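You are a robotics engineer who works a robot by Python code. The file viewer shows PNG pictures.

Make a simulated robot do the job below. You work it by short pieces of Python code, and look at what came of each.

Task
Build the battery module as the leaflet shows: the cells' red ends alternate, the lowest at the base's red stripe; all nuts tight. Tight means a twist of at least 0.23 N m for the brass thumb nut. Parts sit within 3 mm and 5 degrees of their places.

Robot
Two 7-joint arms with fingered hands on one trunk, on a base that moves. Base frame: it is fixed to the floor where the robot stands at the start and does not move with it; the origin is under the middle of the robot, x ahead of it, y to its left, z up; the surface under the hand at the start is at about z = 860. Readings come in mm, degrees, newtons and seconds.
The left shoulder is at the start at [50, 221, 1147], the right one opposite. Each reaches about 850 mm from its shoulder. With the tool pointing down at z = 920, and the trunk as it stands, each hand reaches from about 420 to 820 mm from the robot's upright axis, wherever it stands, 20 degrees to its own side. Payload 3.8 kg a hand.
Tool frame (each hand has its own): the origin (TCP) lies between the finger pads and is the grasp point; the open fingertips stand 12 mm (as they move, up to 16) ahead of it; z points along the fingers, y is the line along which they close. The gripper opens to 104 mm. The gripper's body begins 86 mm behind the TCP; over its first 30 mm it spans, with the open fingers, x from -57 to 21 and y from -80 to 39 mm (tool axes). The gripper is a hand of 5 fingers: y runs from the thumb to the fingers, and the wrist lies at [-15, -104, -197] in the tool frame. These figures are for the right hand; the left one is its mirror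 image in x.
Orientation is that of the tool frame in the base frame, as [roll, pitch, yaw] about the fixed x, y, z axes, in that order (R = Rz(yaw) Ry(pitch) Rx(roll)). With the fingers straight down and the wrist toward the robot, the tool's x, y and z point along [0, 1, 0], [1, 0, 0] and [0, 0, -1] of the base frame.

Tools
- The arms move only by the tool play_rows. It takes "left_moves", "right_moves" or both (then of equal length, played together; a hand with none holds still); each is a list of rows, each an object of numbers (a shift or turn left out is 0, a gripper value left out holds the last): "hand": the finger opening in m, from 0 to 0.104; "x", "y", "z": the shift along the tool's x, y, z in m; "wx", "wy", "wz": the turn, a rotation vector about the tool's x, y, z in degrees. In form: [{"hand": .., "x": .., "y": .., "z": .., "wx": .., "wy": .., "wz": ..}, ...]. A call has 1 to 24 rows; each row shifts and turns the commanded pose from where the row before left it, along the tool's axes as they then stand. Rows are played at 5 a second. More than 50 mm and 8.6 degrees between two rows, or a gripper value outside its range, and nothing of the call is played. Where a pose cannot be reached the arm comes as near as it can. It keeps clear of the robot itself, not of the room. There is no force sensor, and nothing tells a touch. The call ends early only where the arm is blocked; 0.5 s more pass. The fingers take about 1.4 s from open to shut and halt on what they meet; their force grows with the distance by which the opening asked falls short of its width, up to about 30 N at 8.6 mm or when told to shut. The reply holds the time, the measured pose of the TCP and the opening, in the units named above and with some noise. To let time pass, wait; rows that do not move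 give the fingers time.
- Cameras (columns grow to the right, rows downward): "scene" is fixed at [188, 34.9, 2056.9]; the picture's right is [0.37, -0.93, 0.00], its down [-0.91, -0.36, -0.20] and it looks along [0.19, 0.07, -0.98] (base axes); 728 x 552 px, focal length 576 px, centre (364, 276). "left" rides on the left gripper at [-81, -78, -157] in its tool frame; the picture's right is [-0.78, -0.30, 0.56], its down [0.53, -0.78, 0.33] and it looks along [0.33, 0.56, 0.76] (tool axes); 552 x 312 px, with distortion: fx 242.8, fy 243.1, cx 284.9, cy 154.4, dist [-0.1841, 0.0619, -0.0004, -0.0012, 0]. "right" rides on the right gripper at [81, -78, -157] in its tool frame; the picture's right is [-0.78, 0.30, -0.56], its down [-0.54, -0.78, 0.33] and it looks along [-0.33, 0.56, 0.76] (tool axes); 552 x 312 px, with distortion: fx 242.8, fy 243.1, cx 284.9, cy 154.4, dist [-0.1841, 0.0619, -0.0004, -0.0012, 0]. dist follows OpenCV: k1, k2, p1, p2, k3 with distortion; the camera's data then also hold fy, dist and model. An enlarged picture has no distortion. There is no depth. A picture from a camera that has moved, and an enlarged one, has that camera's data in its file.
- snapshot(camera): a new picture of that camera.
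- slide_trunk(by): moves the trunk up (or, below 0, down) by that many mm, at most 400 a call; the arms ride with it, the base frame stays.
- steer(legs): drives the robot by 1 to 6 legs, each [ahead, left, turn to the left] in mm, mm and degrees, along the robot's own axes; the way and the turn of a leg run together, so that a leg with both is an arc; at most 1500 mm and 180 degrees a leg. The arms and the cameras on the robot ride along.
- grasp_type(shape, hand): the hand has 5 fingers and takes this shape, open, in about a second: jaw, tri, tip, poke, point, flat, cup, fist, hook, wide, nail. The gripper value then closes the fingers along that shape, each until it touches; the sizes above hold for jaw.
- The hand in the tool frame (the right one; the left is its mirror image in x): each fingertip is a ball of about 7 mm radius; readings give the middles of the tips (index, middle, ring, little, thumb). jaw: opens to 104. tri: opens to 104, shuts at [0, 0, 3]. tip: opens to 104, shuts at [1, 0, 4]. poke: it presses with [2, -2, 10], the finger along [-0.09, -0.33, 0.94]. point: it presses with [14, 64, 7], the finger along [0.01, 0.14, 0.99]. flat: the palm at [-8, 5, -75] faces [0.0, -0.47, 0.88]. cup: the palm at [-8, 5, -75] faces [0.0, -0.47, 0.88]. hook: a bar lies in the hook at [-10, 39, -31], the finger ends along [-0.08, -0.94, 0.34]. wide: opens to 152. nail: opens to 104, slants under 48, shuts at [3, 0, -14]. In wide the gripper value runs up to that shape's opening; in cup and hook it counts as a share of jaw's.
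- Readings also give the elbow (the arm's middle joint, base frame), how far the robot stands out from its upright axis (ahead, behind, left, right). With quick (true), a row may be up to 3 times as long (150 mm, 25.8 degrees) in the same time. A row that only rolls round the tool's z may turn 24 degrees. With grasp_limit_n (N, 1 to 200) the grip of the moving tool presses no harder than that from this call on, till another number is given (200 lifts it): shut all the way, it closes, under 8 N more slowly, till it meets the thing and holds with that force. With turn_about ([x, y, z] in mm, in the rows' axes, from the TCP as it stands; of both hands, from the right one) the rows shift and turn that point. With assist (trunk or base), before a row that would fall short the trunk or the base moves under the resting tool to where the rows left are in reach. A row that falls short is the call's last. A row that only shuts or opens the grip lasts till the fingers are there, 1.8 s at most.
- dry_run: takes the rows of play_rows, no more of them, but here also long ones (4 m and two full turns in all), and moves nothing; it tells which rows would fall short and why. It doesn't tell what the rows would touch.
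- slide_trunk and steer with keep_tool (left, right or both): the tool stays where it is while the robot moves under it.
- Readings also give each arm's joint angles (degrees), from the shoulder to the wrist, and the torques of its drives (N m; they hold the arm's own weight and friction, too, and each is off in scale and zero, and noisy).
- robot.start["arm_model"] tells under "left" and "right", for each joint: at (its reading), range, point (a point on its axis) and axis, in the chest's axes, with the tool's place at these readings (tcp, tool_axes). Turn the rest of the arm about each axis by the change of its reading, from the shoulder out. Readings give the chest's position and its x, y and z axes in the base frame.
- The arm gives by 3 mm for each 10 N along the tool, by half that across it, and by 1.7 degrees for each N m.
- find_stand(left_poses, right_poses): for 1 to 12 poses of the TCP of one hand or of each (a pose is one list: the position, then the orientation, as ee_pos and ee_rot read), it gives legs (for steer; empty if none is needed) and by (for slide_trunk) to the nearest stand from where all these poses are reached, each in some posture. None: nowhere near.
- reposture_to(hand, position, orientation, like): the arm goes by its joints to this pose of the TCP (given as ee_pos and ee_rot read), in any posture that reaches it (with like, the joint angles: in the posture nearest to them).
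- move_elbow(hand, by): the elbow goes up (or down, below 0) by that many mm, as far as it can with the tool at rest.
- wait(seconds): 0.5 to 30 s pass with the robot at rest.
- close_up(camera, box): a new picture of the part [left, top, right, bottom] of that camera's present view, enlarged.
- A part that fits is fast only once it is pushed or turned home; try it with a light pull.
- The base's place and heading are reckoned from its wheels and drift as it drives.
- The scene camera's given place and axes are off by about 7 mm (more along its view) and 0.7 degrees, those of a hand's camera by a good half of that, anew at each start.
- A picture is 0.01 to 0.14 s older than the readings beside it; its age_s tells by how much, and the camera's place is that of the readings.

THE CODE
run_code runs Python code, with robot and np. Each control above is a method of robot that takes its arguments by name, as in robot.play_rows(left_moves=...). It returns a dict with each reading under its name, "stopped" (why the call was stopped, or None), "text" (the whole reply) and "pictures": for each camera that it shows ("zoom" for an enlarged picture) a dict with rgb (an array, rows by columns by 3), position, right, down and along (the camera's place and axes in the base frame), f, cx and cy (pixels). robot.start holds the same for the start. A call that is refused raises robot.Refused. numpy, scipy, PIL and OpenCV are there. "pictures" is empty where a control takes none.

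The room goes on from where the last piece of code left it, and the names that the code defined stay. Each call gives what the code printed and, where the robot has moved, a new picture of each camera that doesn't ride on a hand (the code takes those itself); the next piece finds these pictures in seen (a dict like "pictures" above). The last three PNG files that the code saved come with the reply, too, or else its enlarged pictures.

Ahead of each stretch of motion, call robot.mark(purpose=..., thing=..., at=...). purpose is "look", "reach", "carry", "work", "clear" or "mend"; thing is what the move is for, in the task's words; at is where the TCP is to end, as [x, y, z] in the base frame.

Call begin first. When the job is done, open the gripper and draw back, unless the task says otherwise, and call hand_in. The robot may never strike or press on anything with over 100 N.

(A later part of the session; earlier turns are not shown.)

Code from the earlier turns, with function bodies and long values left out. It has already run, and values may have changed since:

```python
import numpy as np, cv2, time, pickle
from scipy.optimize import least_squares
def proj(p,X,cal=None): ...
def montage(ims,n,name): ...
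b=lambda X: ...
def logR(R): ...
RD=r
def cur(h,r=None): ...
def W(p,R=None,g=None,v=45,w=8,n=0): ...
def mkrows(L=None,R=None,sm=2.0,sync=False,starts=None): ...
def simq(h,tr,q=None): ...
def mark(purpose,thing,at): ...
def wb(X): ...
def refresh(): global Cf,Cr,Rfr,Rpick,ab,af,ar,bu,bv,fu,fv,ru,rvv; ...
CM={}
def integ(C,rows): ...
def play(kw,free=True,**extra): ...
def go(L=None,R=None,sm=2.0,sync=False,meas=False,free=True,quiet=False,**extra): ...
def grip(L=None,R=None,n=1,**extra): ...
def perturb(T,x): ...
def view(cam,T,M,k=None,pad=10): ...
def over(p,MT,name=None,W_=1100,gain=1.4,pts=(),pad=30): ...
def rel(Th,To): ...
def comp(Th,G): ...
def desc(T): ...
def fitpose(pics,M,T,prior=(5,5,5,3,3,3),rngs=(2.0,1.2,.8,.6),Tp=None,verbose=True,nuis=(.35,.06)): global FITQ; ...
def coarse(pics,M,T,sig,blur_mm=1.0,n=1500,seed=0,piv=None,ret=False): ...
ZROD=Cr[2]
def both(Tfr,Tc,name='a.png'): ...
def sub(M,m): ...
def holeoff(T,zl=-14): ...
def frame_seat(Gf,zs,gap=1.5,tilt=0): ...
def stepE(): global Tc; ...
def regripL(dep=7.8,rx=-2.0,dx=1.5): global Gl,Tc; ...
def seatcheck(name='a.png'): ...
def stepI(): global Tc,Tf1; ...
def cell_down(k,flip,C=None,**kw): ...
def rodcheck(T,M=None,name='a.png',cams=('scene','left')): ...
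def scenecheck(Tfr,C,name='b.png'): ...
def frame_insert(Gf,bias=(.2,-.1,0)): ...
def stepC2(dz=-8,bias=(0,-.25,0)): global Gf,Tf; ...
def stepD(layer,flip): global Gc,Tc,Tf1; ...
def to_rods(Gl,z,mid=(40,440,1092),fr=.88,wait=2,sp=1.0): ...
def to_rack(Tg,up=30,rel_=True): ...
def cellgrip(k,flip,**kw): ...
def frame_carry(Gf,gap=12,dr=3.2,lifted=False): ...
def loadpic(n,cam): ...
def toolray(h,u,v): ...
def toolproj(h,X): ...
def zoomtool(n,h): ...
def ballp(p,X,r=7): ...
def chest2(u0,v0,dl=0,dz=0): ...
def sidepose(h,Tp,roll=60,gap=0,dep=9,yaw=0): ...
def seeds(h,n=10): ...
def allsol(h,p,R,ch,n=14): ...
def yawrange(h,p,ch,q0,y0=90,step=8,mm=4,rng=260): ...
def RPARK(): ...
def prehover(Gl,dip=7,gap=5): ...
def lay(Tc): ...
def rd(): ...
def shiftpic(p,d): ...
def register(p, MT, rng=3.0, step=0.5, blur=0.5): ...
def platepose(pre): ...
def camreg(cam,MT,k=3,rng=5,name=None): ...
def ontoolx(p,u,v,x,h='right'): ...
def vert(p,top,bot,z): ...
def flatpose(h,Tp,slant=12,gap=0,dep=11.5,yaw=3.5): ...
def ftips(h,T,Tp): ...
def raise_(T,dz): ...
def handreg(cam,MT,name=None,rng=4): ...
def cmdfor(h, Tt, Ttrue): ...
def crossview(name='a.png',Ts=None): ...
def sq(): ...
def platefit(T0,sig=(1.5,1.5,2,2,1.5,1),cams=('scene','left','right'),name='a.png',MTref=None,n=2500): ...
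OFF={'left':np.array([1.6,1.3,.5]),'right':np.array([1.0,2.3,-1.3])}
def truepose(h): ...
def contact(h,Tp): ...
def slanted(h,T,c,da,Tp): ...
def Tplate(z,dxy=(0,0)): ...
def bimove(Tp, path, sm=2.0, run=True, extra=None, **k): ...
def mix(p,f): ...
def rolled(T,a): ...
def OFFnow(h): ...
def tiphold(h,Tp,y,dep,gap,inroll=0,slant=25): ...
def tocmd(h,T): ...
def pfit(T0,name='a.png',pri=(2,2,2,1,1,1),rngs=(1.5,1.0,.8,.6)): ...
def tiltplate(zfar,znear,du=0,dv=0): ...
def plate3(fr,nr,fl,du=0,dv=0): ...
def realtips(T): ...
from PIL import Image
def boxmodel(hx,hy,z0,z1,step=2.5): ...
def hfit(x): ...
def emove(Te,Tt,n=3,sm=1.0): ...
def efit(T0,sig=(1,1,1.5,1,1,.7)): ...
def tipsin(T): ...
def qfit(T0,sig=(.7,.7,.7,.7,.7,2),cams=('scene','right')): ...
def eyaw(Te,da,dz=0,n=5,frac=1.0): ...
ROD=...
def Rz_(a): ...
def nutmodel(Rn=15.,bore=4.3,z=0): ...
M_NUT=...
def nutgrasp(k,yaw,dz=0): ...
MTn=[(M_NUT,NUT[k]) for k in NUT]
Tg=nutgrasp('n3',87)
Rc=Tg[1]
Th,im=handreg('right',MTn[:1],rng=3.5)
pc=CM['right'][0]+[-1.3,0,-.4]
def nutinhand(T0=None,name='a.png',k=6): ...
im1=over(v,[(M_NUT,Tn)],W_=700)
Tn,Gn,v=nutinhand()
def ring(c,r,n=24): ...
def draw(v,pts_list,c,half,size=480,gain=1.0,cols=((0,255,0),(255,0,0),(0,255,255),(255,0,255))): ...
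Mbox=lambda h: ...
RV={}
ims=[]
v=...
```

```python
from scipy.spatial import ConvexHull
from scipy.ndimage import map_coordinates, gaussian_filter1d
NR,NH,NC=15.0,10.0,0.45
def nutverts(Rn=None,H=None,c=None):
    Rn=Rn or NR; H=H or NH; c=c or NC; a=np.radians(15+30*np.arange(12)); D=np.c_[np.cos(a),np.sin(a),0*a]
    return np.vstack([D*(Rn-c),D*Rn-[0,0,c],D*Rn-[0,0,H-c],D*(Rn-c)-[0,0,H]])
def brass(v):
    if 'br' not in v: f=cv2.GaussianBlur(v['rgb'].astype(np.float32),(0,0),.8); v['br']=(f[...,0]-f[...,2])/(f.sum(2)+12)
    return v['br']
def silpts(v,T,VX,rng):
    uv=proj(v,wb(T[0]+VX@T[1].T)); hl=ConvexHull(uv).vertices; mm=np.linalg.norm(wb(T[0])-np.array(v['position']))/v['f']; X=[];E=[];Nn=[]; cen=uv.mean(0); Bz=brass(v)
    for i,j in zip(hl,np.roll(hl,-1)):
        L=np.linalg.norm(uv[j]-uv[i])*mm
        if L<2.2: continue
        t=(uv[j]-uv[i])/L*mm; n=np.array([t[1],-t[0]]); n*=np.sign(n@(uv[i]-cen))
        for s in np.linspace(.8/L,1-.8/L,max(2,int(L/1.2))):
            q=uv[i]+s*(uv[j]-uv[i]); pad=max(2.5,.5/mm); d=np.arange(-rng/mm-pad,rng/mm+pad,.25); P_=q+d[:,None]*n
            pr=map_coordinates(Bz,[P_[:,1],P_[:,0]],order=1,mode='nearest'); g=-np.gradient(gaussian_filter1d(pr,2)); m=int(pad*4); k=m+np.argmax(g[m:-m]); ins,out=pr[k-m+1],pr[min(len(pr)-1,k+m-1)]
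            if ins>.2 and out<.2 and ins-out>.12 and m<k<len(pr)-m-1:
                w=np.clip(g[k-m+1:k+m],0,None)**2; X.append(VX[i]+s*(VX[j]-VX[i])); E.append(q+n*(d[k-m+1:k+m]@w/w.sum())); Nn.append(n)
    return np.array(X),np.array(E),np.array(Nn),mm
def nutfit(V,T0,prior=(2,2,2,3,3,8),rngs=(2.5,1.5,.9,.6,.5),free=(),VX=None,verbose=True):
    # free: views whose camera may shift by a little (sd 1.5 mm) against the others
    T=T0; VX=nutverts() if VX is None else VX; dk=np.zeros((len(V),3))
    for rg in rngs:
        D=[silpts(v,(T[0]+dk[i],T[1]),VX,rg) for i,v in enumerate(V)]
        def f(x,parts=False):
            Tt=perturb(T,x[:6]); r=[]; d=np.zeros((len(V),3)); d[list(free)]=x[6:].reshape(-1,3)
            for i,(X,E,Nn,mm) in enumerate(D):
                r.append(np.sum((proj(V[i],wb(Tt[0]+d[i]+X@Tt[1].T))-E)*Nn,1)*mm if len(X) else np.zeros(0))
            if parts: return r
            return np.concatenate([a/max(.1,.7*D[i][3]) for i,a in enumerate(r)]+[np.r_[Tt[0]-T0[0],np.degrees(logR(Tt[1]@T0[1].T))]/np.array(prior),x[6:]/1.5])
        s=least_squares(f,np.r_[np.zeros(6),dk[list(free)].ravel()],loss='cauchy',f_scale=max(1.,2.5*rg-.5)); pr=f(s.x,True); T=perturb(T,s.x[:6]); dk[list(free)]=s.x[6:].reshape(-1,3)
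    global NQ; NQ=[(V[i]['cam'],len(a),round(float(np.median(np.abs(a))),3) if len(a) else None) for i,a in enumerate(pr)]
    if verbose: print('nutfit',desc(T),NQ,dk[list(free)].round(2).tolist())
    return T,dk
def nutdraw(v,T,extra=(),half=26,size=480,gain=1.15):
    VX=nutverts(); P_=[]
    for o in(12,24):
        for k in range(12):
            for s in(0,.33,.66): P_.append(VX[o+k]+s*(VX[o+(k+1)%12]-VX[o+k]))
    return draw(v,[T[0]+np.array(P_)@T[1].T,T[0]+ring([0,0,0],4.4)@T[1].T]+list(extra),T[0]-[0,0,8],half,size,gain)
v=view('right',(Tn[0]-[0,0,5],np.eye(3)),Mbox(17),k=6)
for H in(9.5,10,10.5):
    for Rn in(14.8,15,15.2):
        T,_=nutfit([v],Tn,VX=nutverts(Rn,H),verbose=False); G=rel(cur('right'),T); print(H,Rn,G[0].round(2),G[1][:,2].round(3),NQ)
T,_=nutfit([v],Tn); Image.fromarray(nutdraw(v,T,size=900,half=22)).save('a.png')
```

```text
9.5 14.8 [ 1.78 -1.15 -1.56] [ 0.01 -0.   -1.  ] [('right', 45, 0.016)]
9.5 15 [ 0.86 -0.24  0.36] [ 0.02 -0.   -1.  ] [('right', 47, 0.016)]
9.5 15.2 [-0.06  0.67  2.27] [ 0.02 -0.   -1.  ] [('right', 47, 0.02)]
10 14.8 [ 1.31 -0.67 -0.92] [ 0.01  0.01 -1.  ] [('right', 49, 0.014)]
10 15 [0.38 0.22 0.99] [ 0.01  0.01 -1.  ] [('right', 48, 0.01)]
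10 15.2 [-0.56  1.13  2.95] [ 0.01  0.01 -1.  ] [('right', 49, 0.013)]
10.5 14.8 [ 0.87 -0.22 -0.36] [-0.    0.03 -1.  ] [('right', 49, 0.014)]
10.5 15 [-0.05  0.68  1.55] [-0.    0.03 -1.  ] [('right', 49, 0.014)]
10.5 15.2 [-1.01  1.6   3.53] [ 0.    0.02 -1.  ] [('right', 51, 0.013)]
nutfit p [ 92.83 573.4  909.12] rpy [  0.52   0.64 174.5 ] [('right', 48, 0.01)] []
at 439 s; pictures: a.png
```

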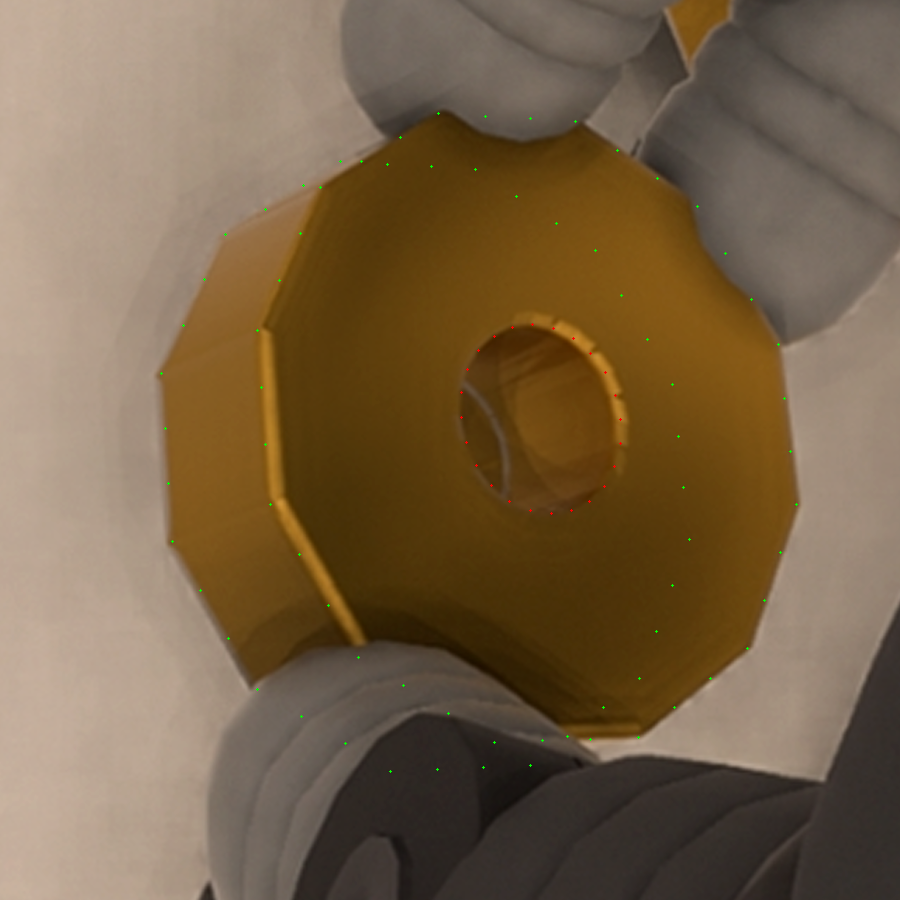

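```python
Tn=T; Gn=rel(cur('right'),Tn)
v0=RV['left','fr']; LOFF=OFF['left']+b(-.55*np.array(v0['right'])-2.07*np.array(v0['down']))
HC=np.r_[Cr[:2],1005.]
MTOP=dict(X=np.array([[x,y,z] for x in(-90,90) for y in(-80,80) for z in(-12,25)],float),T=np.tile([1.,0,0],(8,1)))
LREF=shiftpic(view('left',(HC,np.eye(3)),MTOP,k=6),LOFF); print(LREF['rgb'].shape)
CP=np.r_[ROD['fl']*.5+ROD['nl']*.5+[-30,0],985.]     # tabs and plate edge at the left end
def lcrop(v): return cv2.cvtColor(draw(v,[],CP,30,600),cv2.COLOR_RGB2GRAY).astype(np.float32)
def leftview():
    v=shiftpic(view('left',(HC,np.eye(3)),MTOP,k=6),LOFF); A,B_=lcrop(LREF),lcrop(v); m=cv2.matchTemplate(B_,A[80:-80,80:-80],cv2.TM_CCOEFF_NORMED); j,i=np.unravel_index(m.argmax(),m.shape)
    d=(np.array([i,j])-80)/10; print('left shift',d,round(float(m.max()),2)); return shiftpic(v,b(-d[0]*np.array(v['right'])-d[1]*np.array(v['down'])))
v=leftview()
ims=[draw(v,[ring(np.r_[xy,ZROD],3.0),ring(np.r_[xy,ZROD-1],3.9),ring(np.r_[xy,993],3.9)],np.r_[xy,ZROD-6],16,380) for xy in ROD.values()]+[draw(v,[],CP,30,380)]
Image.fromarray(np.hstack(ims)).save('a.png')
DCR=np.array([.5,2.5,-1.3])
def overrod(k,yaw,ztop,G=None):
    R=Rz_(yaw); g=(G or Gn)[0]; return np.r_[ROD[k],ztop]-R@g,R
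def tocarry(k,y0,y1,ztop):
    p=CM['right'][0]; pf,Rf=overrod(k,y1,ztop); pf=pf-DCR
    return [W(p+(pf-p)*[.12,.12,0]+[0,0,60],Rz_(y0+.06*(y1-y0)),v=46,w=16),W(np.r_[(p+(pf-p)*.5)[:2],pf[2]+22],Rz_(y0+.42*(y1-y0)),v=46,w=16),W(np.r_[(p+(pf-p)*.93)[:2],pf[2]+14],Rz_(y0+.93*(y1-y0)),v=46,w=16),W(pf,Rf,n=2,w=16)]
WRr=tocarry('fr',87,240,ZROD+15)
kw,trs=mkrows(None,WRr,starts=CM,sm=1.5); Q,E=simq('right',trs['right'][1]); print(len(Q),E.max().round(1))
for (p_,R_,g_),q,row in zip(trs['right'][1],Q,kw['right_moves']): print(p_.round(0),q.round(0).astype(int).tolist(),{a:round(c,4) for a,c in row.items()})
print(robot.dry_run(**kw)['text'][:600])
```

```text
(752, 900, 3)
left shift [0. 0.] 1.0
14 0.0
[ 86. 570. 923.] [65, 59, -75, 83, 58, -46, 33] {'x': 0.0075, 'y': -0.0037, 'z': -0.0124, 'wx': -0.0012, 'wy': 0.0126, 'wz': -1.89}
[ 65. 561. 955.] [67, 61, -74, 88, 62, -49, 29] {'x': 0.0208, 'y': -0.0094, 'z': -0.0322, 'wx': -0.0033, 'wy': 0.0318, 'wz': -5.4679}
[ 37. 549. 983.] [69, 63, -73, 92, 70, -50, 17] {'x': 0.0292, 'y': -0.01, 'z': -0.0282, 'wx': -0.0029, 'wy': 0.0162, 'wz': -10.9451}
[   4.  535. 1005.] [71, 63, -72, 93, 81, -52, -1] {'x': 0.0353, 'y': -0.0049, 'z': -0.0221, 'wx': -0.0001, 'wy': 0.0004, 'wz': -15.1149}
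[ -29.  520. 1027.] [73, 60, -71, 93, 91, -57, -18] {'x': 0.0355, 'y': 0.0045, 'z': -0.0219, 'wx': 0.0, 'wy': 0.0, 'wz': -15.2285}
[ -60.  507. 1045.] [74, 57, -69, 91, 99, -63, -32] {'x': 0.0318, 'y': 0.0131, 'z': -0.0176, 'wx': 0.0, 'wy': 0.0, 'wz': -15.2285}
[ -88.  495. 1048.] [75, 52, -69, 88, 105, -70, -46] {'x': 0.0238, 'y': 0.0184, 'z': -0.0034, 'wx': 0.0, 'wy': 0.0, 'wz': -15.2285}
[-114.  484. 1047.] [76, 46, -69, 84, 108, -77, -58] {'x': 0.0172, 'y': 0.0228, 'z': 0.0016, 'wx': 0.0, 'wy': 0.0, 'wz': -15.2285}
[-140.  472. 1045.] [77, 40, -69, 79, 111, -85, -70] {'x': 0.0106, 'y': 0.0265, 'z': 0.0016, 'wx': 0.0, 'wy': 0.0, 'wz': -15.2285}
[-167.  461. 1043.] [78, 33, -71, 74, 112, -92, -80] {'x': 0.0033, 'y': 0.0284, 'z': 0.0016, 'wx': 0.0, 'wy': 0.0, 'wz': -15.2285}
[-191.  451. 1041.] [79, 26, -72, 69, 112, -98, -90] {'x': -0.0039, 'y': 0.026, 'z': 0.0022, 'wx': 0.0, 'wy': 0.0, 'wz': -13.9237}
[-206.  444. 1036.] [80, 22, -73, 67, 111, -102, -96] {'x': -0.0062, 'y': 0.0149, 'z': 0.0052, 'wx': 0.0, 'wy': 0.0, 'wz': -7.9079}
[-215.  440. 1030.] [80, 20, -74, 65, 111, -103, -99] {'x': -0.0052, 'y': 0.0089, 'z': 0.0061, 'wx': 0.0, 'wy': 0.0, 'wz': -4.6297}
[-219.  439. 1028.] [80, 19, -75, 65, 111, -104, -100] {'x': -0.0022, 'y': 0.0032, 'z': 0.0023, 'wx': 0.0, 'wy': 0.0, 'wz': -1.7413}
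every row is in reach
right fingertips at the last pose, as now bent (base frame): [[299.0, 366.0, 1025.0], [301.0, 384.0, 1024.0], [325.0, 397.0, 1093.0], [328.0, 409.0, 1098.0], [337.0, 371.0, 1025.0]]
at 439 s; pictures: scene, a.png
```

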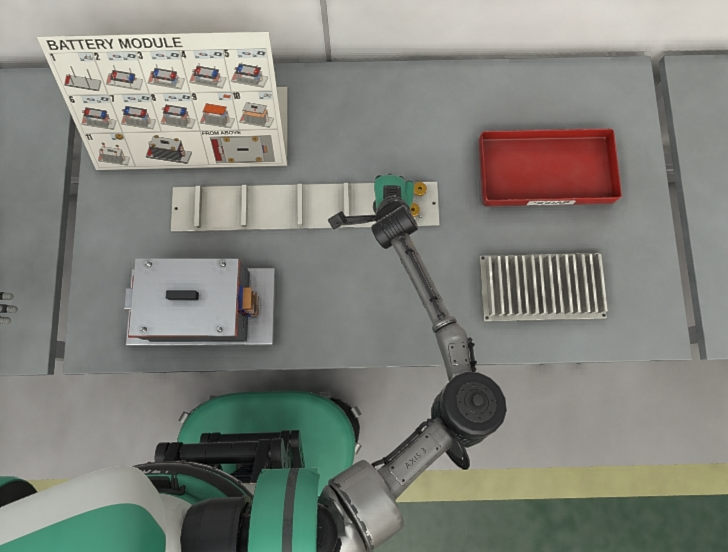

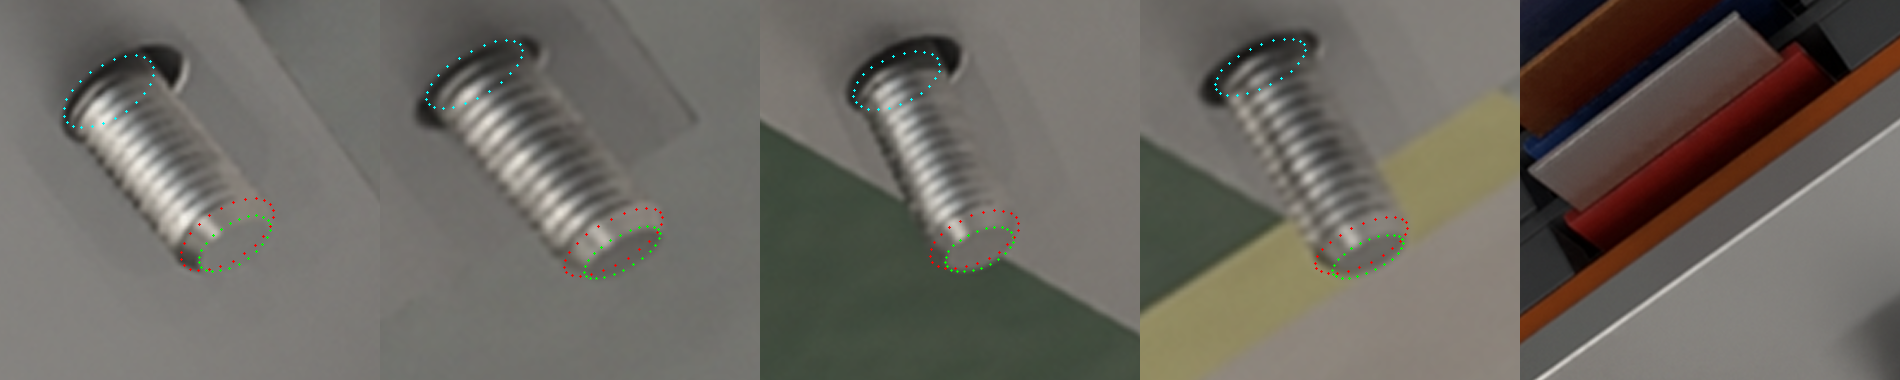

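```python
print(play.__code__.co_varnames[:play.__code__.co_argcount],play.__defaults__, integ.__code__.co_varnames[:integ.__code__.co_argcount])
CM['right']=(CM['right'][0],Rz_(87))
WRr=tocarry('fr',87,240,ZROD+15)
mark('carry','brass thumb nut',WRr[-1]['p'])
try:
    go(None,WRr,sm=1.5,free=False)
except robot.Refused as e: print('refused',e)
print(RD['right_fingertips'],RD['right_gripper_width'],RD["right joints allow a turn about the tool's z of"],RD['right_joint torques'],RD['chest position'])
```

```text
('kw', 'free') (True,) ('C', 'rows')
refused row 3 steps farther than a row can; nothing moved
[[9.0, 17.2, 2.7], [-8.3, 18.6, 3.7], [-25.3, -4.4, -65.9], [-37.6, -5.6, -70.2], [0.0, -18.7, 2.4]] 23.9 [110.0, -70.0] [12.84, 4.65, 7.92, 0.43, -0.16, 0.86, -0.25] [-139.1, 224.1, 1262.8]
at 439 s; pictures: scene
```

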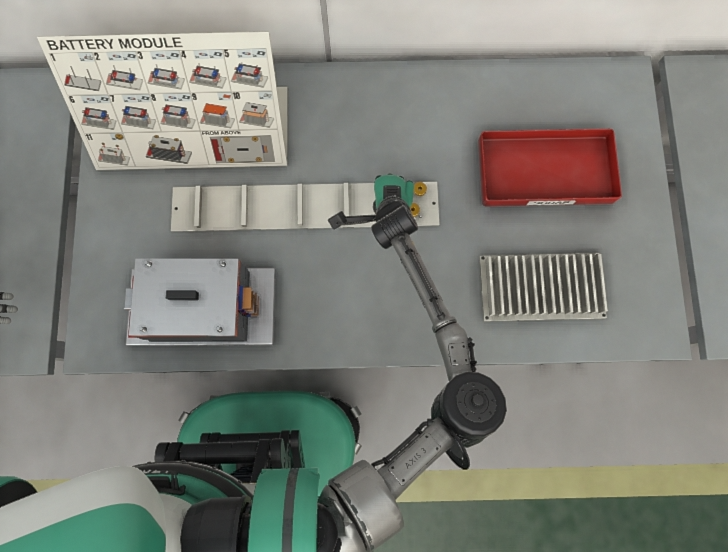

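```python
print(CM['right'][0],cur('right')[0])
assert np.linalg.norm(CM['right'][0]-cur('right')[0])<3
def tocarry(k,y0,y1,ztop):
    p=CM['right'][0]; pf,Rf=overrod(k,y1,ztop); pf=pf-DCR; Y=lambda s:Rz_(y0+s*(y1-y0)); kw=dict(v=46,w=8.45)
    return [W(p+(pf-p)*[.12,.12,0]+[0,0,55],Y(.11),**kw),W(np.r_[(p+(pf-p)*.55)[:2],pf[2]+22],Y(.5),**kw),W(np.r_[(p+(pf-p)*.95)[:2],pf[2]+12],Y(.9),**kw),W(pf,Rf,**kw)]
WRr=tocarry('fr',87,240,ZROD+15)
kw,trs=mkrows(None,WRr,starts=CM,sm=1.5); Q,E=simq('right',trs['right'][1]); print(len(Q),E.max().round(1),max(abs(r['wz']) for r in kw['right_moves']))
go(None,WRr,sm=1.5,free=False)
print(RD['right_fingertips'],RD['right_gripper_width'],RD["right joints allow a turn about the tool's z of"],RD['right_joint torques'],RD['chest position'])
def nutmeas(k,T0,name='a.png',prior=(2,2,2,3,3,8),cams=('scene','left','right')):
    V=[]
    for c in cams:
        if c=='left': V.append(leftview())
        else:
            v=view(c,(T0[0]-[0,0,10],np.eye(3)),Mbox(24),k=6); V.append(shiftpic(v,OFF['right']) if c=='right' else v)
    fr=[i for i,c in enumerate(cams) if c=='right']
    T,dk=nutfit(V,T0,prior,free=fr); ax=T[1][:,2]; bot=T[0]-NH*ax
    print(k,'bottom off',(bot[:2]-ROD[k]).round(2),'bottom vs tip',round(bot[2]-ZROD,2),'tilt',np.degrees(ax[:2]).round(1),'yaw',round(np.degrees(np.arctan2(T[1][1,0],T[1][0,0]))%30,1))
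    c=np.r_[ROD[k],ZROD]
    if name: Image.fromarray(np.hstack([nutdraw(shiftpic(v,-dk[i]),T,[ring(c,3.0),ring(c-[0,0,17.4],3.9)],size=640) for i,v in enumerate(V)])).save(name)
    return T,V,dk
Tn,V_,dk=nutmeas('fr',comp(truepose('right'),Gn))
```

```text
[ 94.04 573.13 910.51] [ 93.2  573.16 910.11]
20 0.0 8.27027
right rows 20 t 443.7 at [-217.6  438.2 1026.9] err [ 1.13 -0.67 -0.76] [-0.06  0.05  0.23] m-c [ 1.1 -0.7 -0.8] g 23.9 q [79, 19, -74, 65, 110, -104, -100]
[[9.0, 18.0, 3.8], [-8.3, 18.6, 3.7], [-24.9, -5.7, -62.0], [-37.0, -7.2, -66.2], [-0.4, -19.5, 3.7]] 23.9 [260.0, -80.0] [15.56, 0.36, 6.87, 1.13, 0.75, -0.14, -0.2] [-138.2, 223.7, 1263.8]
left shift [0. 0.] 0.98
nutfit p [-218.31  440.31 1025.11] rpy [  1.42   2.13 -32.49] [('scene', 14, 0.074), ('left', 38, 0.097), ('right', 49, 0.024)] [[1.18, -0.46, -1.4]]
fr bottom off [-0.49 -0.28] bottom vs tip 4.71 tilt [ 1.  -2.3] yaw 27.5
at 444 s; pictures: scene, a.png
```

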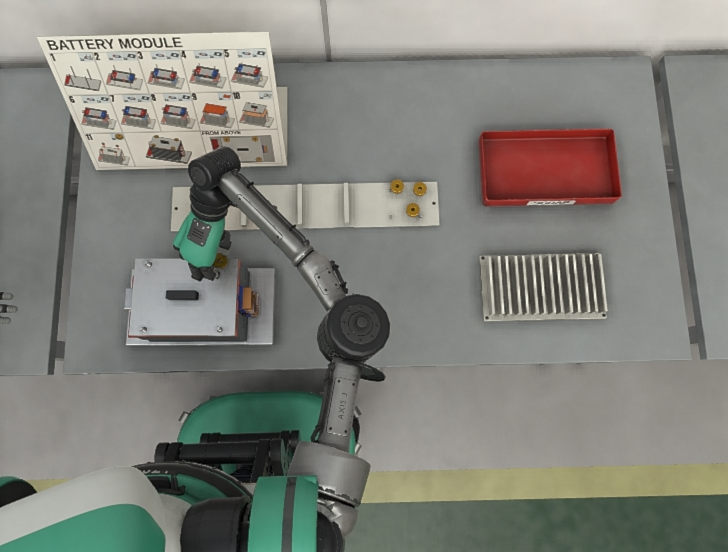

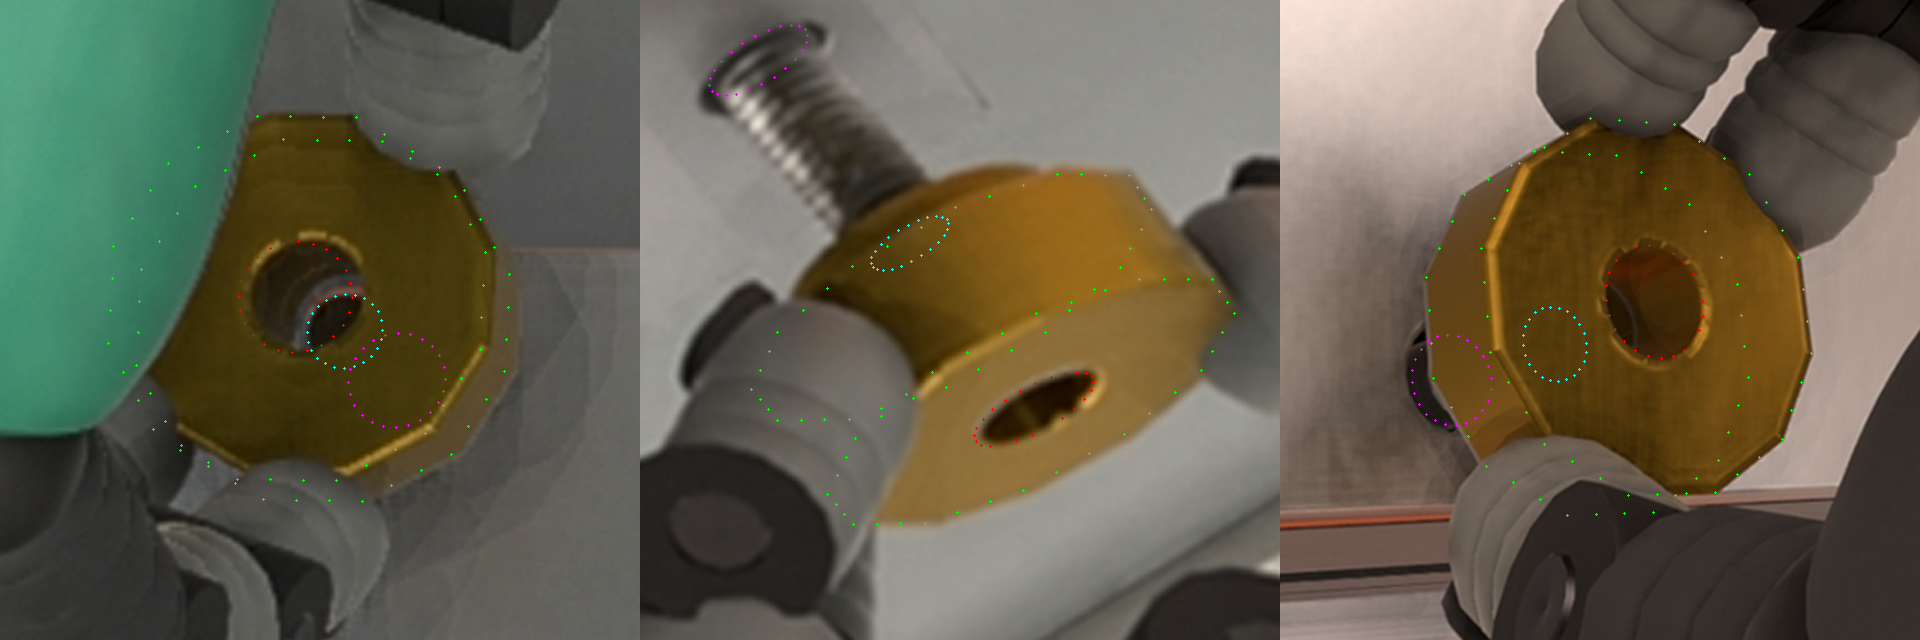

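```python
Tr,_=nutfit([V_[2]],comp(truepose('right'),Gn)); print('right only',rel(truepose('right'),Tr)[0].round(2),np.degrees(Tr[1][:2,2]).round(1))
T2,_=nutfit(V_[:2],(Tn[0],Tr[1]),prior=(2,2,2,.2,.2,1),rngs=(1.5,1,.7,.5)); print(T2[0][:2]-ROD['fr'])
ex_=[T2[0]+ring([0,0,-10-h_],r_,48)@T2[1].T for r_,h_ in((8,4),(11,2.5))]
A=nutdraw(V_[1],T2,ex_,half=22,size=950,gain=1.3); B_=nutdraw(V_[0],T2,[ring(np.r_[ROD['fr'],ZROD],3)],half=22,size=950,gain=1.6)
Image.fromarray(np.hstack([A,B_])).save('a.png')
```

```text
nutfit p [-217.27  439.81 1023.38] rpy [  1.05   2.78 -32.79] [('right', 50, 0.026)] []
right only [-0.24  0.94  2.26] [ 1.8 -2.4]
nutfit p [-219.5   440.26 1025.39] rpy [  1.9    1.56 -32.13] [('scene', 14, 0.065), ('left', 38, 0.051)] []
[-1.5  -0.74]
at 444 s; pictures: a.png
```

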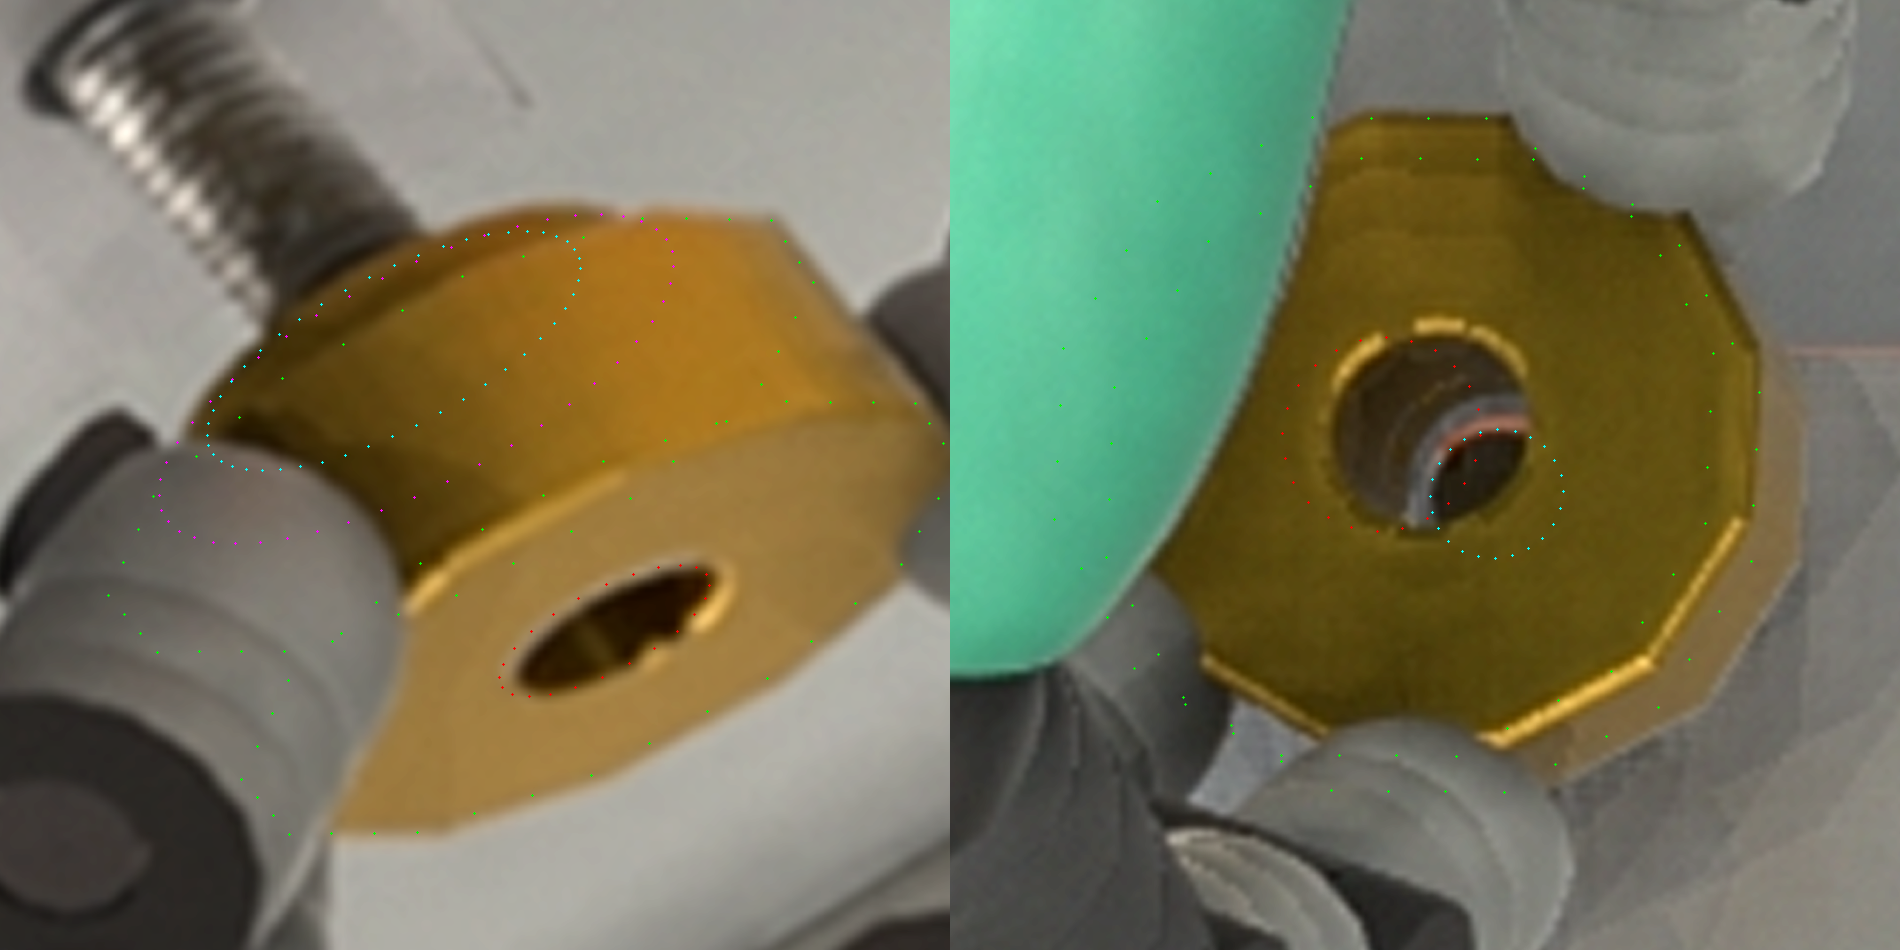

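```python
HR,HH=9.,4.
def hubverts(r=None,h=None):
    r=r or HR; h=h or HH; return np.vstack([ring([0,0,-NH],r,24),ring([0,0,-NH-h+.3],r,24),ring([0,0,-NH-h],r-.3,24)])
def silpts(v,T,VX,rng):
    bodies=[VX,HUBV]; UV=[proj(v,wb(T[0]+X_@T[1].T)) for X_ in bodies]; HL=[ConvexHull(u) for u in UV]
    mm=np.linalg.norm(wb(T[0])-np.array(v['position']))/v['f']; X=[];E=[];Nn=[]; Bz=brass(v); thr={'right':.17,'scene':.11,'left':.15}[v['cam']]
    for bi in(0,1):
        uv,hl,VB=UV[bi],HL[bi].vertices,bodies[bi]; cen=uv.mean(0); eq=HL[1-bi].equations
        for i,j in zip(hl,np.roll(hl,-1)):
            L=np.linalg.norm(uv[j]-uv[i])*mm
            if L<(2.2,1.2)[bi]: continue
            t=(uv[j]-uv[i])/L*mm; n=np.array([t[1],-t[0]]); n*=np.sign(n@(uv[i]-cen))
            for s in (np.linspace(.8/L,1-.8/L,max(2,int(L/1.2))) if bi==0 else (.25,.75)):
                q=uv[i]+s*(uv[j]-uv[i])
                if (eq[:,:2]@q+eq[:,2]).max()<.3/mm: continue
                pad=max(2.5,.45/mm); d=np.arange(-rng/mm-pad,rng/mm+pad,.25); P_=q+d[:,None]*n
                pr=map_coordinates(Bz,[P_[:,1],P_[:,0]],order=1,mode='nearest'); g=-np.gradient(gaussian_filter1d(pr,2)); m=int(pad*4)
                ks=[k for k in range(m,len(pr)-m) if g[k]>=g[k-1] and g[k]>g[k+1] and pr[k+m-1]<thr and pr[k-m+1]>thr+.04 and pr[k-m+1]-pr[k+m-1]>.09]
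                if not ks: continue
                k=max(ks,key=lambda k:g[k]); w=np.clip(g[k-m//2:k+m//2+1],0,None)**2; X.append(VB[i]+s*(VB[j]-VB[i])); E.append(q+n*(d[k-m//2:k+m//2+1]@w/w.sum())); Nn.append(n)
    return np.array(X),np.array(E),np.array(Nn),mm
T0=(np.r_[ROD['fr']+[.6,-.7],1025.4],Tr[1])
for r_,h_ in((8,4),(8,5),(9,3),(9,4),(9,5),(10,3),(10,4),(11,3)):
    HUBV=hubverts(r_,h_); T,dk=nutfit(V_,T0,free=[2],verbose=False,rngs=(1.5,1,.7,.5)); X,E,Nn,mm=silpts(V_[1],T,nutverts(),1.0); res=np.sum((proj(V_[1],wb(T[0]+X@T[1].T))-E)*Nn,1)*mm; hb=X[:,2]<-10.5
    print(r_,h_,(T[0]-np.r_[ROD['fr'],ZROD]).round(2),np.degrees(T[1][:2,2]).round(1),NQ,'hub',hb.sum(),res[hb].round(2),dk[2].round(1))
```

```text
8 4 [ 0.26 -0.66 14.4 ] [ 0.8 -2.5] [('scene', 24, 0.129), ('left', 44, 0.094), ('right', 49, 0.032)] hub 10 [-0.7  -0.53 -0.46 -0.42 -0.61 -0.73 -0.63 -0.79 -0.88 -0.99] [ 0.6 -0.5 -1.1]
8 5 [ 0.46 -0.54 14.52] [ 1.4 -2.4] [('scene', 24, 0.078), ('left', 53, 0.138), ('right', 49, 0.025)] hub 18 [ 0.2   0.36  0.38  0.47  0.2  -0.07 -0.52 -0.64 -0.7  -0.6  -0.42  0.1   0.28  0.17  0.08 -0.07 -0.36 -0.53] [ 0.3 -0.6 -1.5]
9 3 [ 0.38 -0.6  14.47] [ 1.2 -2.4] [('scene', 24, 0.104), ('left', 39, 0.086), ('right', 49, 0.025)] hub 0 [] [ 0.4 -0.6 -1.3]
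9 4 [ 0.29 -0.62 14.4 ] [ 0.8 -2.4] [('scene', 24, 0.132), ('left', 51, 0.091), ('right', 49, 0.032)] hub 16 [-0.28 -0.09 -0.01  0.09  0.07  0.03 -0.44 -0.95 -0.69 -0.17 -0.19 -0.26 -0.34 -0.43 -0.55 -0.7 ] [ 0.6 -0.5 -1.1]
9 5 [ 0.46 -0.6  14.53] [ 1.4 -2.5] [('scene', 26, 0.103), ('left', 50, 0.175), ('right', 50, 0.031)] hub 20 [ 0.41  0.56  0.75  0.9   0.93  0.97  0.9   0.45 -0.07 -0.25 -0.31 -0.18  0.11  0.65  0.66  0.57  0.53  0.43  0.25  0.09] [ 0.3 -0.6 -1.5]
10 3 [ 0.23 -0.67 14.41] [ 0.7 -2.6] [('scene', 24, 0.131), ('left', 44, 0.088), ('right', 49, 0.033)] hub 12 [-0.5  -0.43 -0.46 -0.45 -0.51 -0.97 -0.99 -0.77 -0.8  -0.8  -0.74 -0.72] [ 0.7 -0.5 -1. ]
10 4 [ 0.49 -0.56 14.57] [ 1.7 -2.2] [('scene', 24, 0.105), ('left', 52, 0.116), ('right', 49, 0.024)] hub 16 [ 0.2   0.27  0.27  0.27  0.21 -0.25 -0.77 -0.94 -0.34  0.08  0.    0.01 -0.    0.02 -0.    0.01] [ 0.2 -0.6 -1.7]
11 3 [ 0.31 -0.62 14.41] [ 0.8 -2.4] [('scene', 24, 0.124), ('left', 50, 0.093), ('right', 49, 0.029)] hub 13 [ 0.11  0.09  0.02 -0.08 -0.29 -0.97 -0.45 -0.34 -0.28 -0.26 -0.1   0.01  0.21] [ 0.5 -0.5 -1.1]
at 444 s; pictures: none, as the robot has not moved
```

```python
HR,HH=9.5,4.2; HUBV=hubverts()
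def nutmeas(k,T0,name='a.png',prior=(2,2,2,3,3,8),cams=('scene','left','right'),rngs=(2.5,1.5,.9,.6,.5)):
    V=[]
    for c in cams:
        if c=='left': V.append(leftview())
        else:
            v=view(c,(T0[0]-[0,0,10],np.eye(3)),Mbox(24),k=6); V.append(shiftpic(v,OFF['right']) if c=='right' else v)
    fr=[i for i,c in enumerate(cams) if c=='right']
    T,dk=nutfit(V,T0,prior,free=fr,rngs=rngs); ax=T[1][:,2]; bot=T[0]-14*ax
    print(k,'mouth off',(bot[:2]-ROD[k]).round(2),'top vs tip',round(T[0][2]-ZROD,2),'tilt',np.degrees(ax[:2]).round(1),'yaw',round(np.degrees(np.arctan2(T[1][1,0],T[1][0,0]))%30,1))
    if fr:
        Tr,_=nutfit([V[fr[0]]],(T[0]+dk[fr[0]],T[1]),rngs=(.9,.6,.5),verbose=False); G=rel(truepose('right'),Tr); print('   in hand',G[0].round(2),'tilt',np.degrees(Tr[1][:2,2]).round(1),'yaw',round(np.degrees(np.arctan2(G[1][1,0],G[1][0,0]))%30,1)); globals()['Gl']=G
    c=np.r_[ROD[k],ZROD]
    if name: Image.fromarray(np.hstack([nutdraw(shiftpic(v,-dk[i]),T,[ring(c,3.0),ring(c-[0,0,17.4],3.9)],size=640) for i,v in enumerate(V)])).save(name)
    return T,V,dk
Tn,dk=nutfit(V_,T0,free=[2],rngs=(1.5,1,.7,.5))
p,R=CM['right']; tq0=np.array(RD['right_joint torques'])
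mark('carry','brass thumb nut',p+[0,0,-4])
go(None,[W(p+[-.1,.1,-4],n=3)],sm=.7,free=False); print(RD['right_fingertips'],RD['right_gripper_width'],(np.array(RD['right_joint torques'])-tq0).round(2))
Tn,V_,dk=nutmeas('fr',(Tn[0]-[0,0,3],Tn[1]))
```

```text
nutfit p [-217.51  440.46 1024.93] rpy [  1.1    2.47 -32.54] [('scene', 26, 0.096), ('left', 54, 0.123), ('right', 49, 0.024)] [[0.23, -0.63, -1.53]]
right rows 4 t 445.0 at [-218.1  437.8 1023.4] err [ 0.72 -1.14 -0.31] [-0.06 -0.01  0.13] m-c [ 0.7 -1.1 -0.3] g 21.8 q [78, 18, -74, 65, 110, -104, -100]
[[9.0, 18.0, 3.8], [-8.3, 18.6, 3.7], [-24.9, -5.4, -63.5], [-37.1, -5.7, -68.3], [0.8, -19.6, 3.0]] 21.8 [-0.38 -0.26 -0.2   0.11  0.01  0.06  0.01]
left shift [-0.1 -0.2] 0.98
nutfit p [-218.24  440.59 1020.2 ] rpy [ -0.05   3.21 -33.72] [('scene', 25, 0.071), ('left', 50, 0.077), ('right', 53, 0.023)] [[1.09, -0.61, -0.51]]
fr mouth off [-0.9   0.02] top vs tip 9.8 tilt [ 2.7 -1.7] yaw 26.3
   in hand [0.01 0.17 2.44] tilt [ 2.8 -1.7] yaw 4.1
at 445 s; pictures: scene, a.png
```

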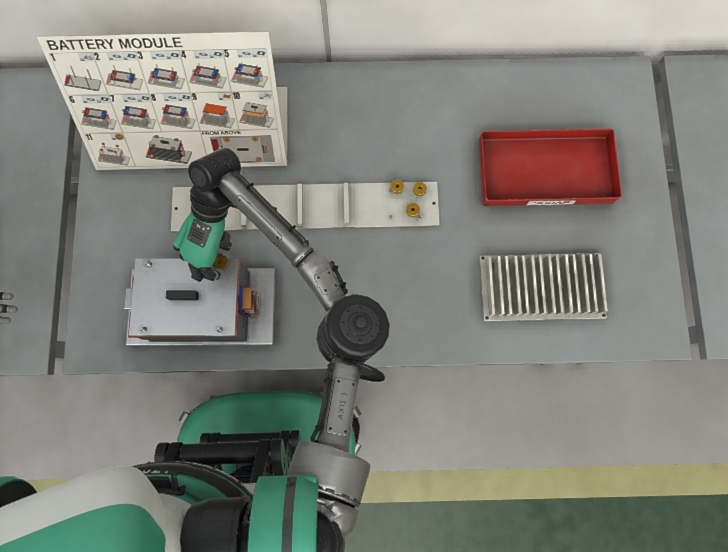

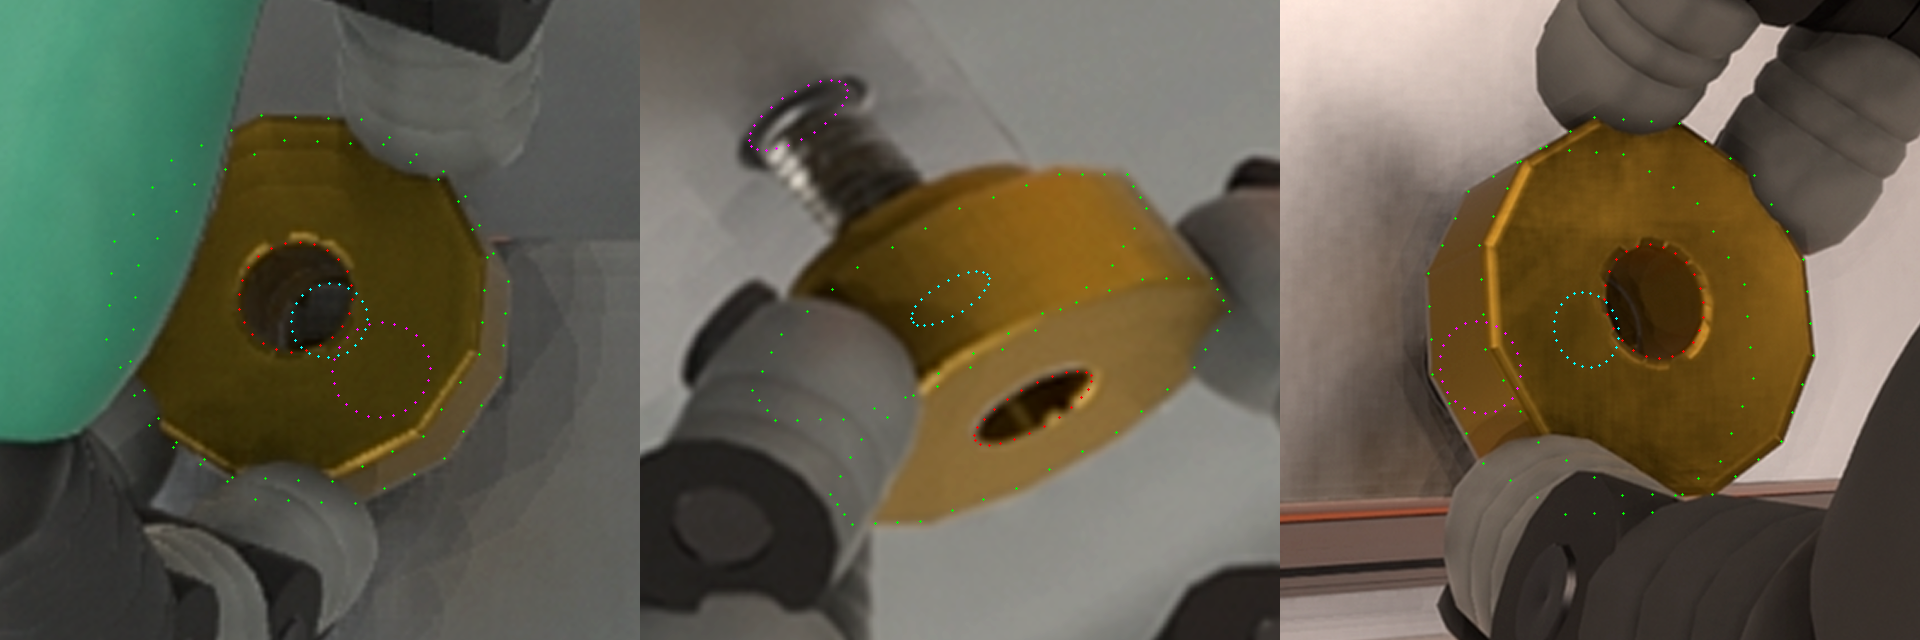

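```python
p,R=CM['right']
go(None,[W(p+[.5,.15,-3.2],n=3)],sm=.7,free=False); print(RD['right_fingertips'],RD['right_gripper_width'],(np.array(RD['right_joint torques'])-tq0).round(2))
Tn,V_,dk=nutmeas('fr',(Tn[0]-[0,0,2],Tn[1]))
```

```text
right rows 4 t 446.3 at [-218.1  437.5 1021. ] err [ 0.2  -1.59  0.55] [-0.05  0.04  0.1 ] m-c [ 0.2 -1.6  0.5] g 21.1 q [78, 18, -74, 64, 109, -103, -101]
[[8.5, 17.0, 4.2], [-8.3, 18.6, 3.7], [-24.9, -5.4, -63.5], [-37.1, -5.7, -68.3], [0.0, -19.4, 3.3]] 21.1 [-0.59 -0.53 -0.11  0.07 -0.01  0.15  0.  ]
left shift [ 0.  -0.2] 0.99
nutfit p [-218.6   440.57 1017.89] rpy [  1.81   2.5  -33.87] [('scene', 27, 0.085), ('left', 50, 0.048), ('right', 47, 0.014)] [[1.06, -1.09, -0.99]]
fr mouth off [-0.86  0.28] top vs tip 7.48 tilt [ 1.1 -2.9] yaw 26.1
   in hand [-0.22  0.49  2.89] tilt [ 1.2 -2.3] yaw 3.6
at 446 s; pictures: scene, a.png
```

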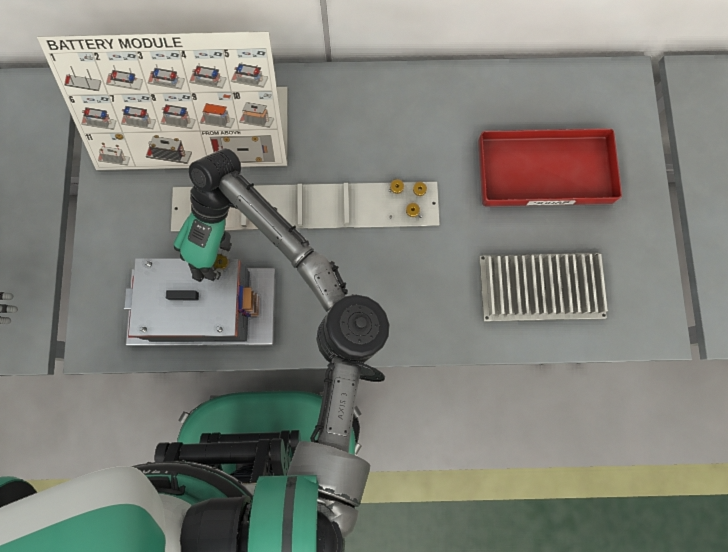

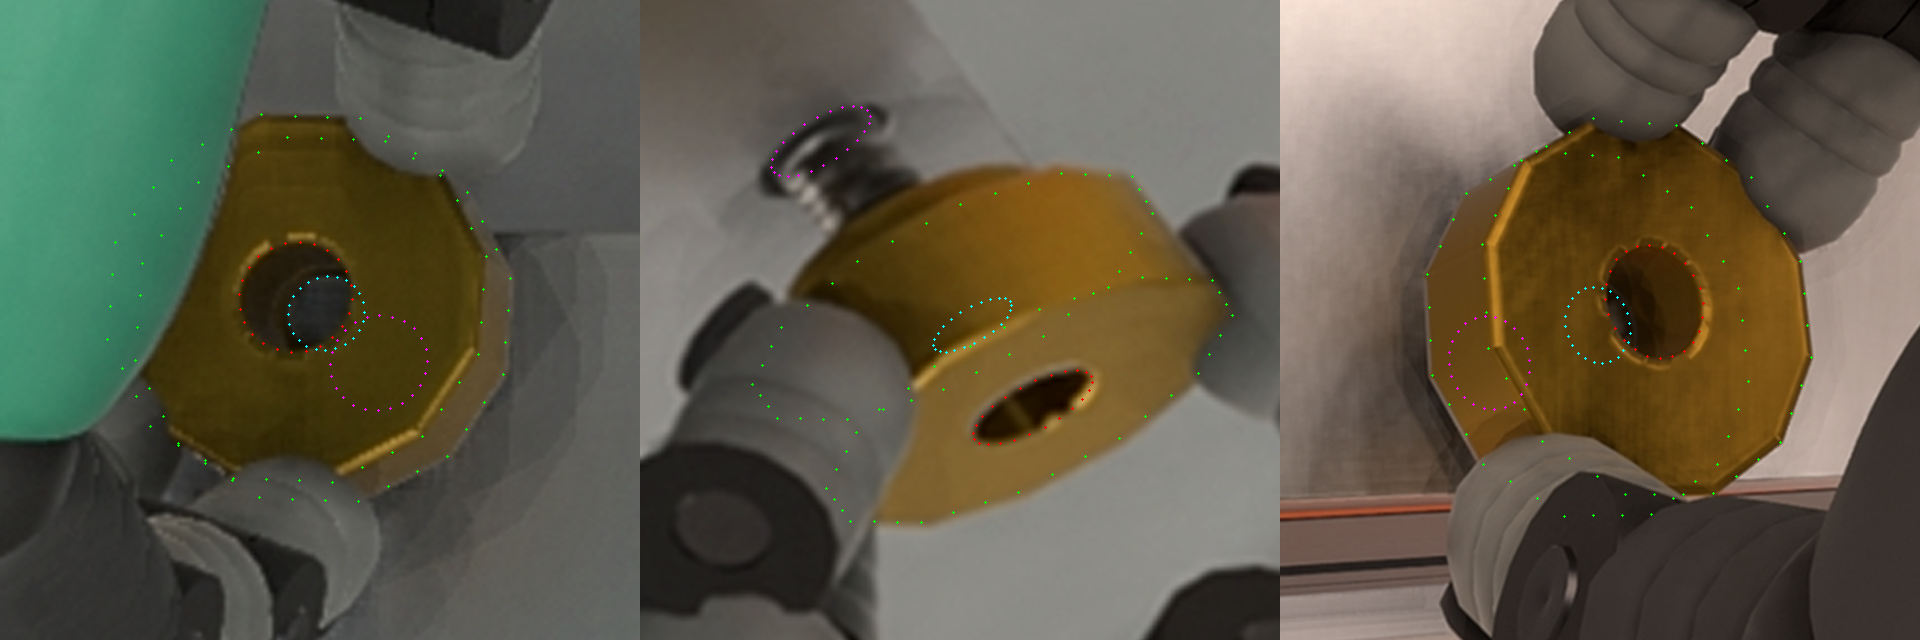

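```python
p,R=CM['right']
go(None,[W(p+[.7,.1,-4],n=3)],sm=.7,free=False); print(RD['right_fingertips'],RD['right_gripper_width'],(np.array(RD['right_joint torques'])-tq0).round(2))
Tn,V_,dk=nutmeas('fr',(Tn[0]-[0,0,2],Tn[1]))
```

```text
right rows 4 t 447.6 at [-218.4  437.1 1017.8] err [-0.74 -2.12  1.32] [-0.01  0.06  0.11] m-c [-0.7 -2.1  1.3] g 22.1 q [78, 19, -74, 65, 109, -103, -101]
[[8.5, 17.0, 4.2], [-8.3, 18.6, 3.7], [-24.5, -5.7, -59.6], [-35.6, -7.7, -65.0], [0.0, -19.4, 3.3]] 22.1 [-0.43  0.12 -0.19  0.14  0.1   0.02 -0.01]
left shift [ 0.  -0.1] 0.99
nutfit p [-218.08  440.35 1013.54] rpy [  0.53   3.31 -33.32] [('scene', 23, 0.065), ('left', 49, 0.067), ('right', 46, 0.016)] [[-0.17, -1.17, -0.0]]
fr mouth off [-0.68 -0.1 ] top vs tip 3.13 tilt [ 2.5 -2.3] yaw 26.7
   in hand [-0.69  0.7   3.16] tilt [ 2.9 -2.4] yaw 3.9
at 448 s; pictures: scene, a.png
```

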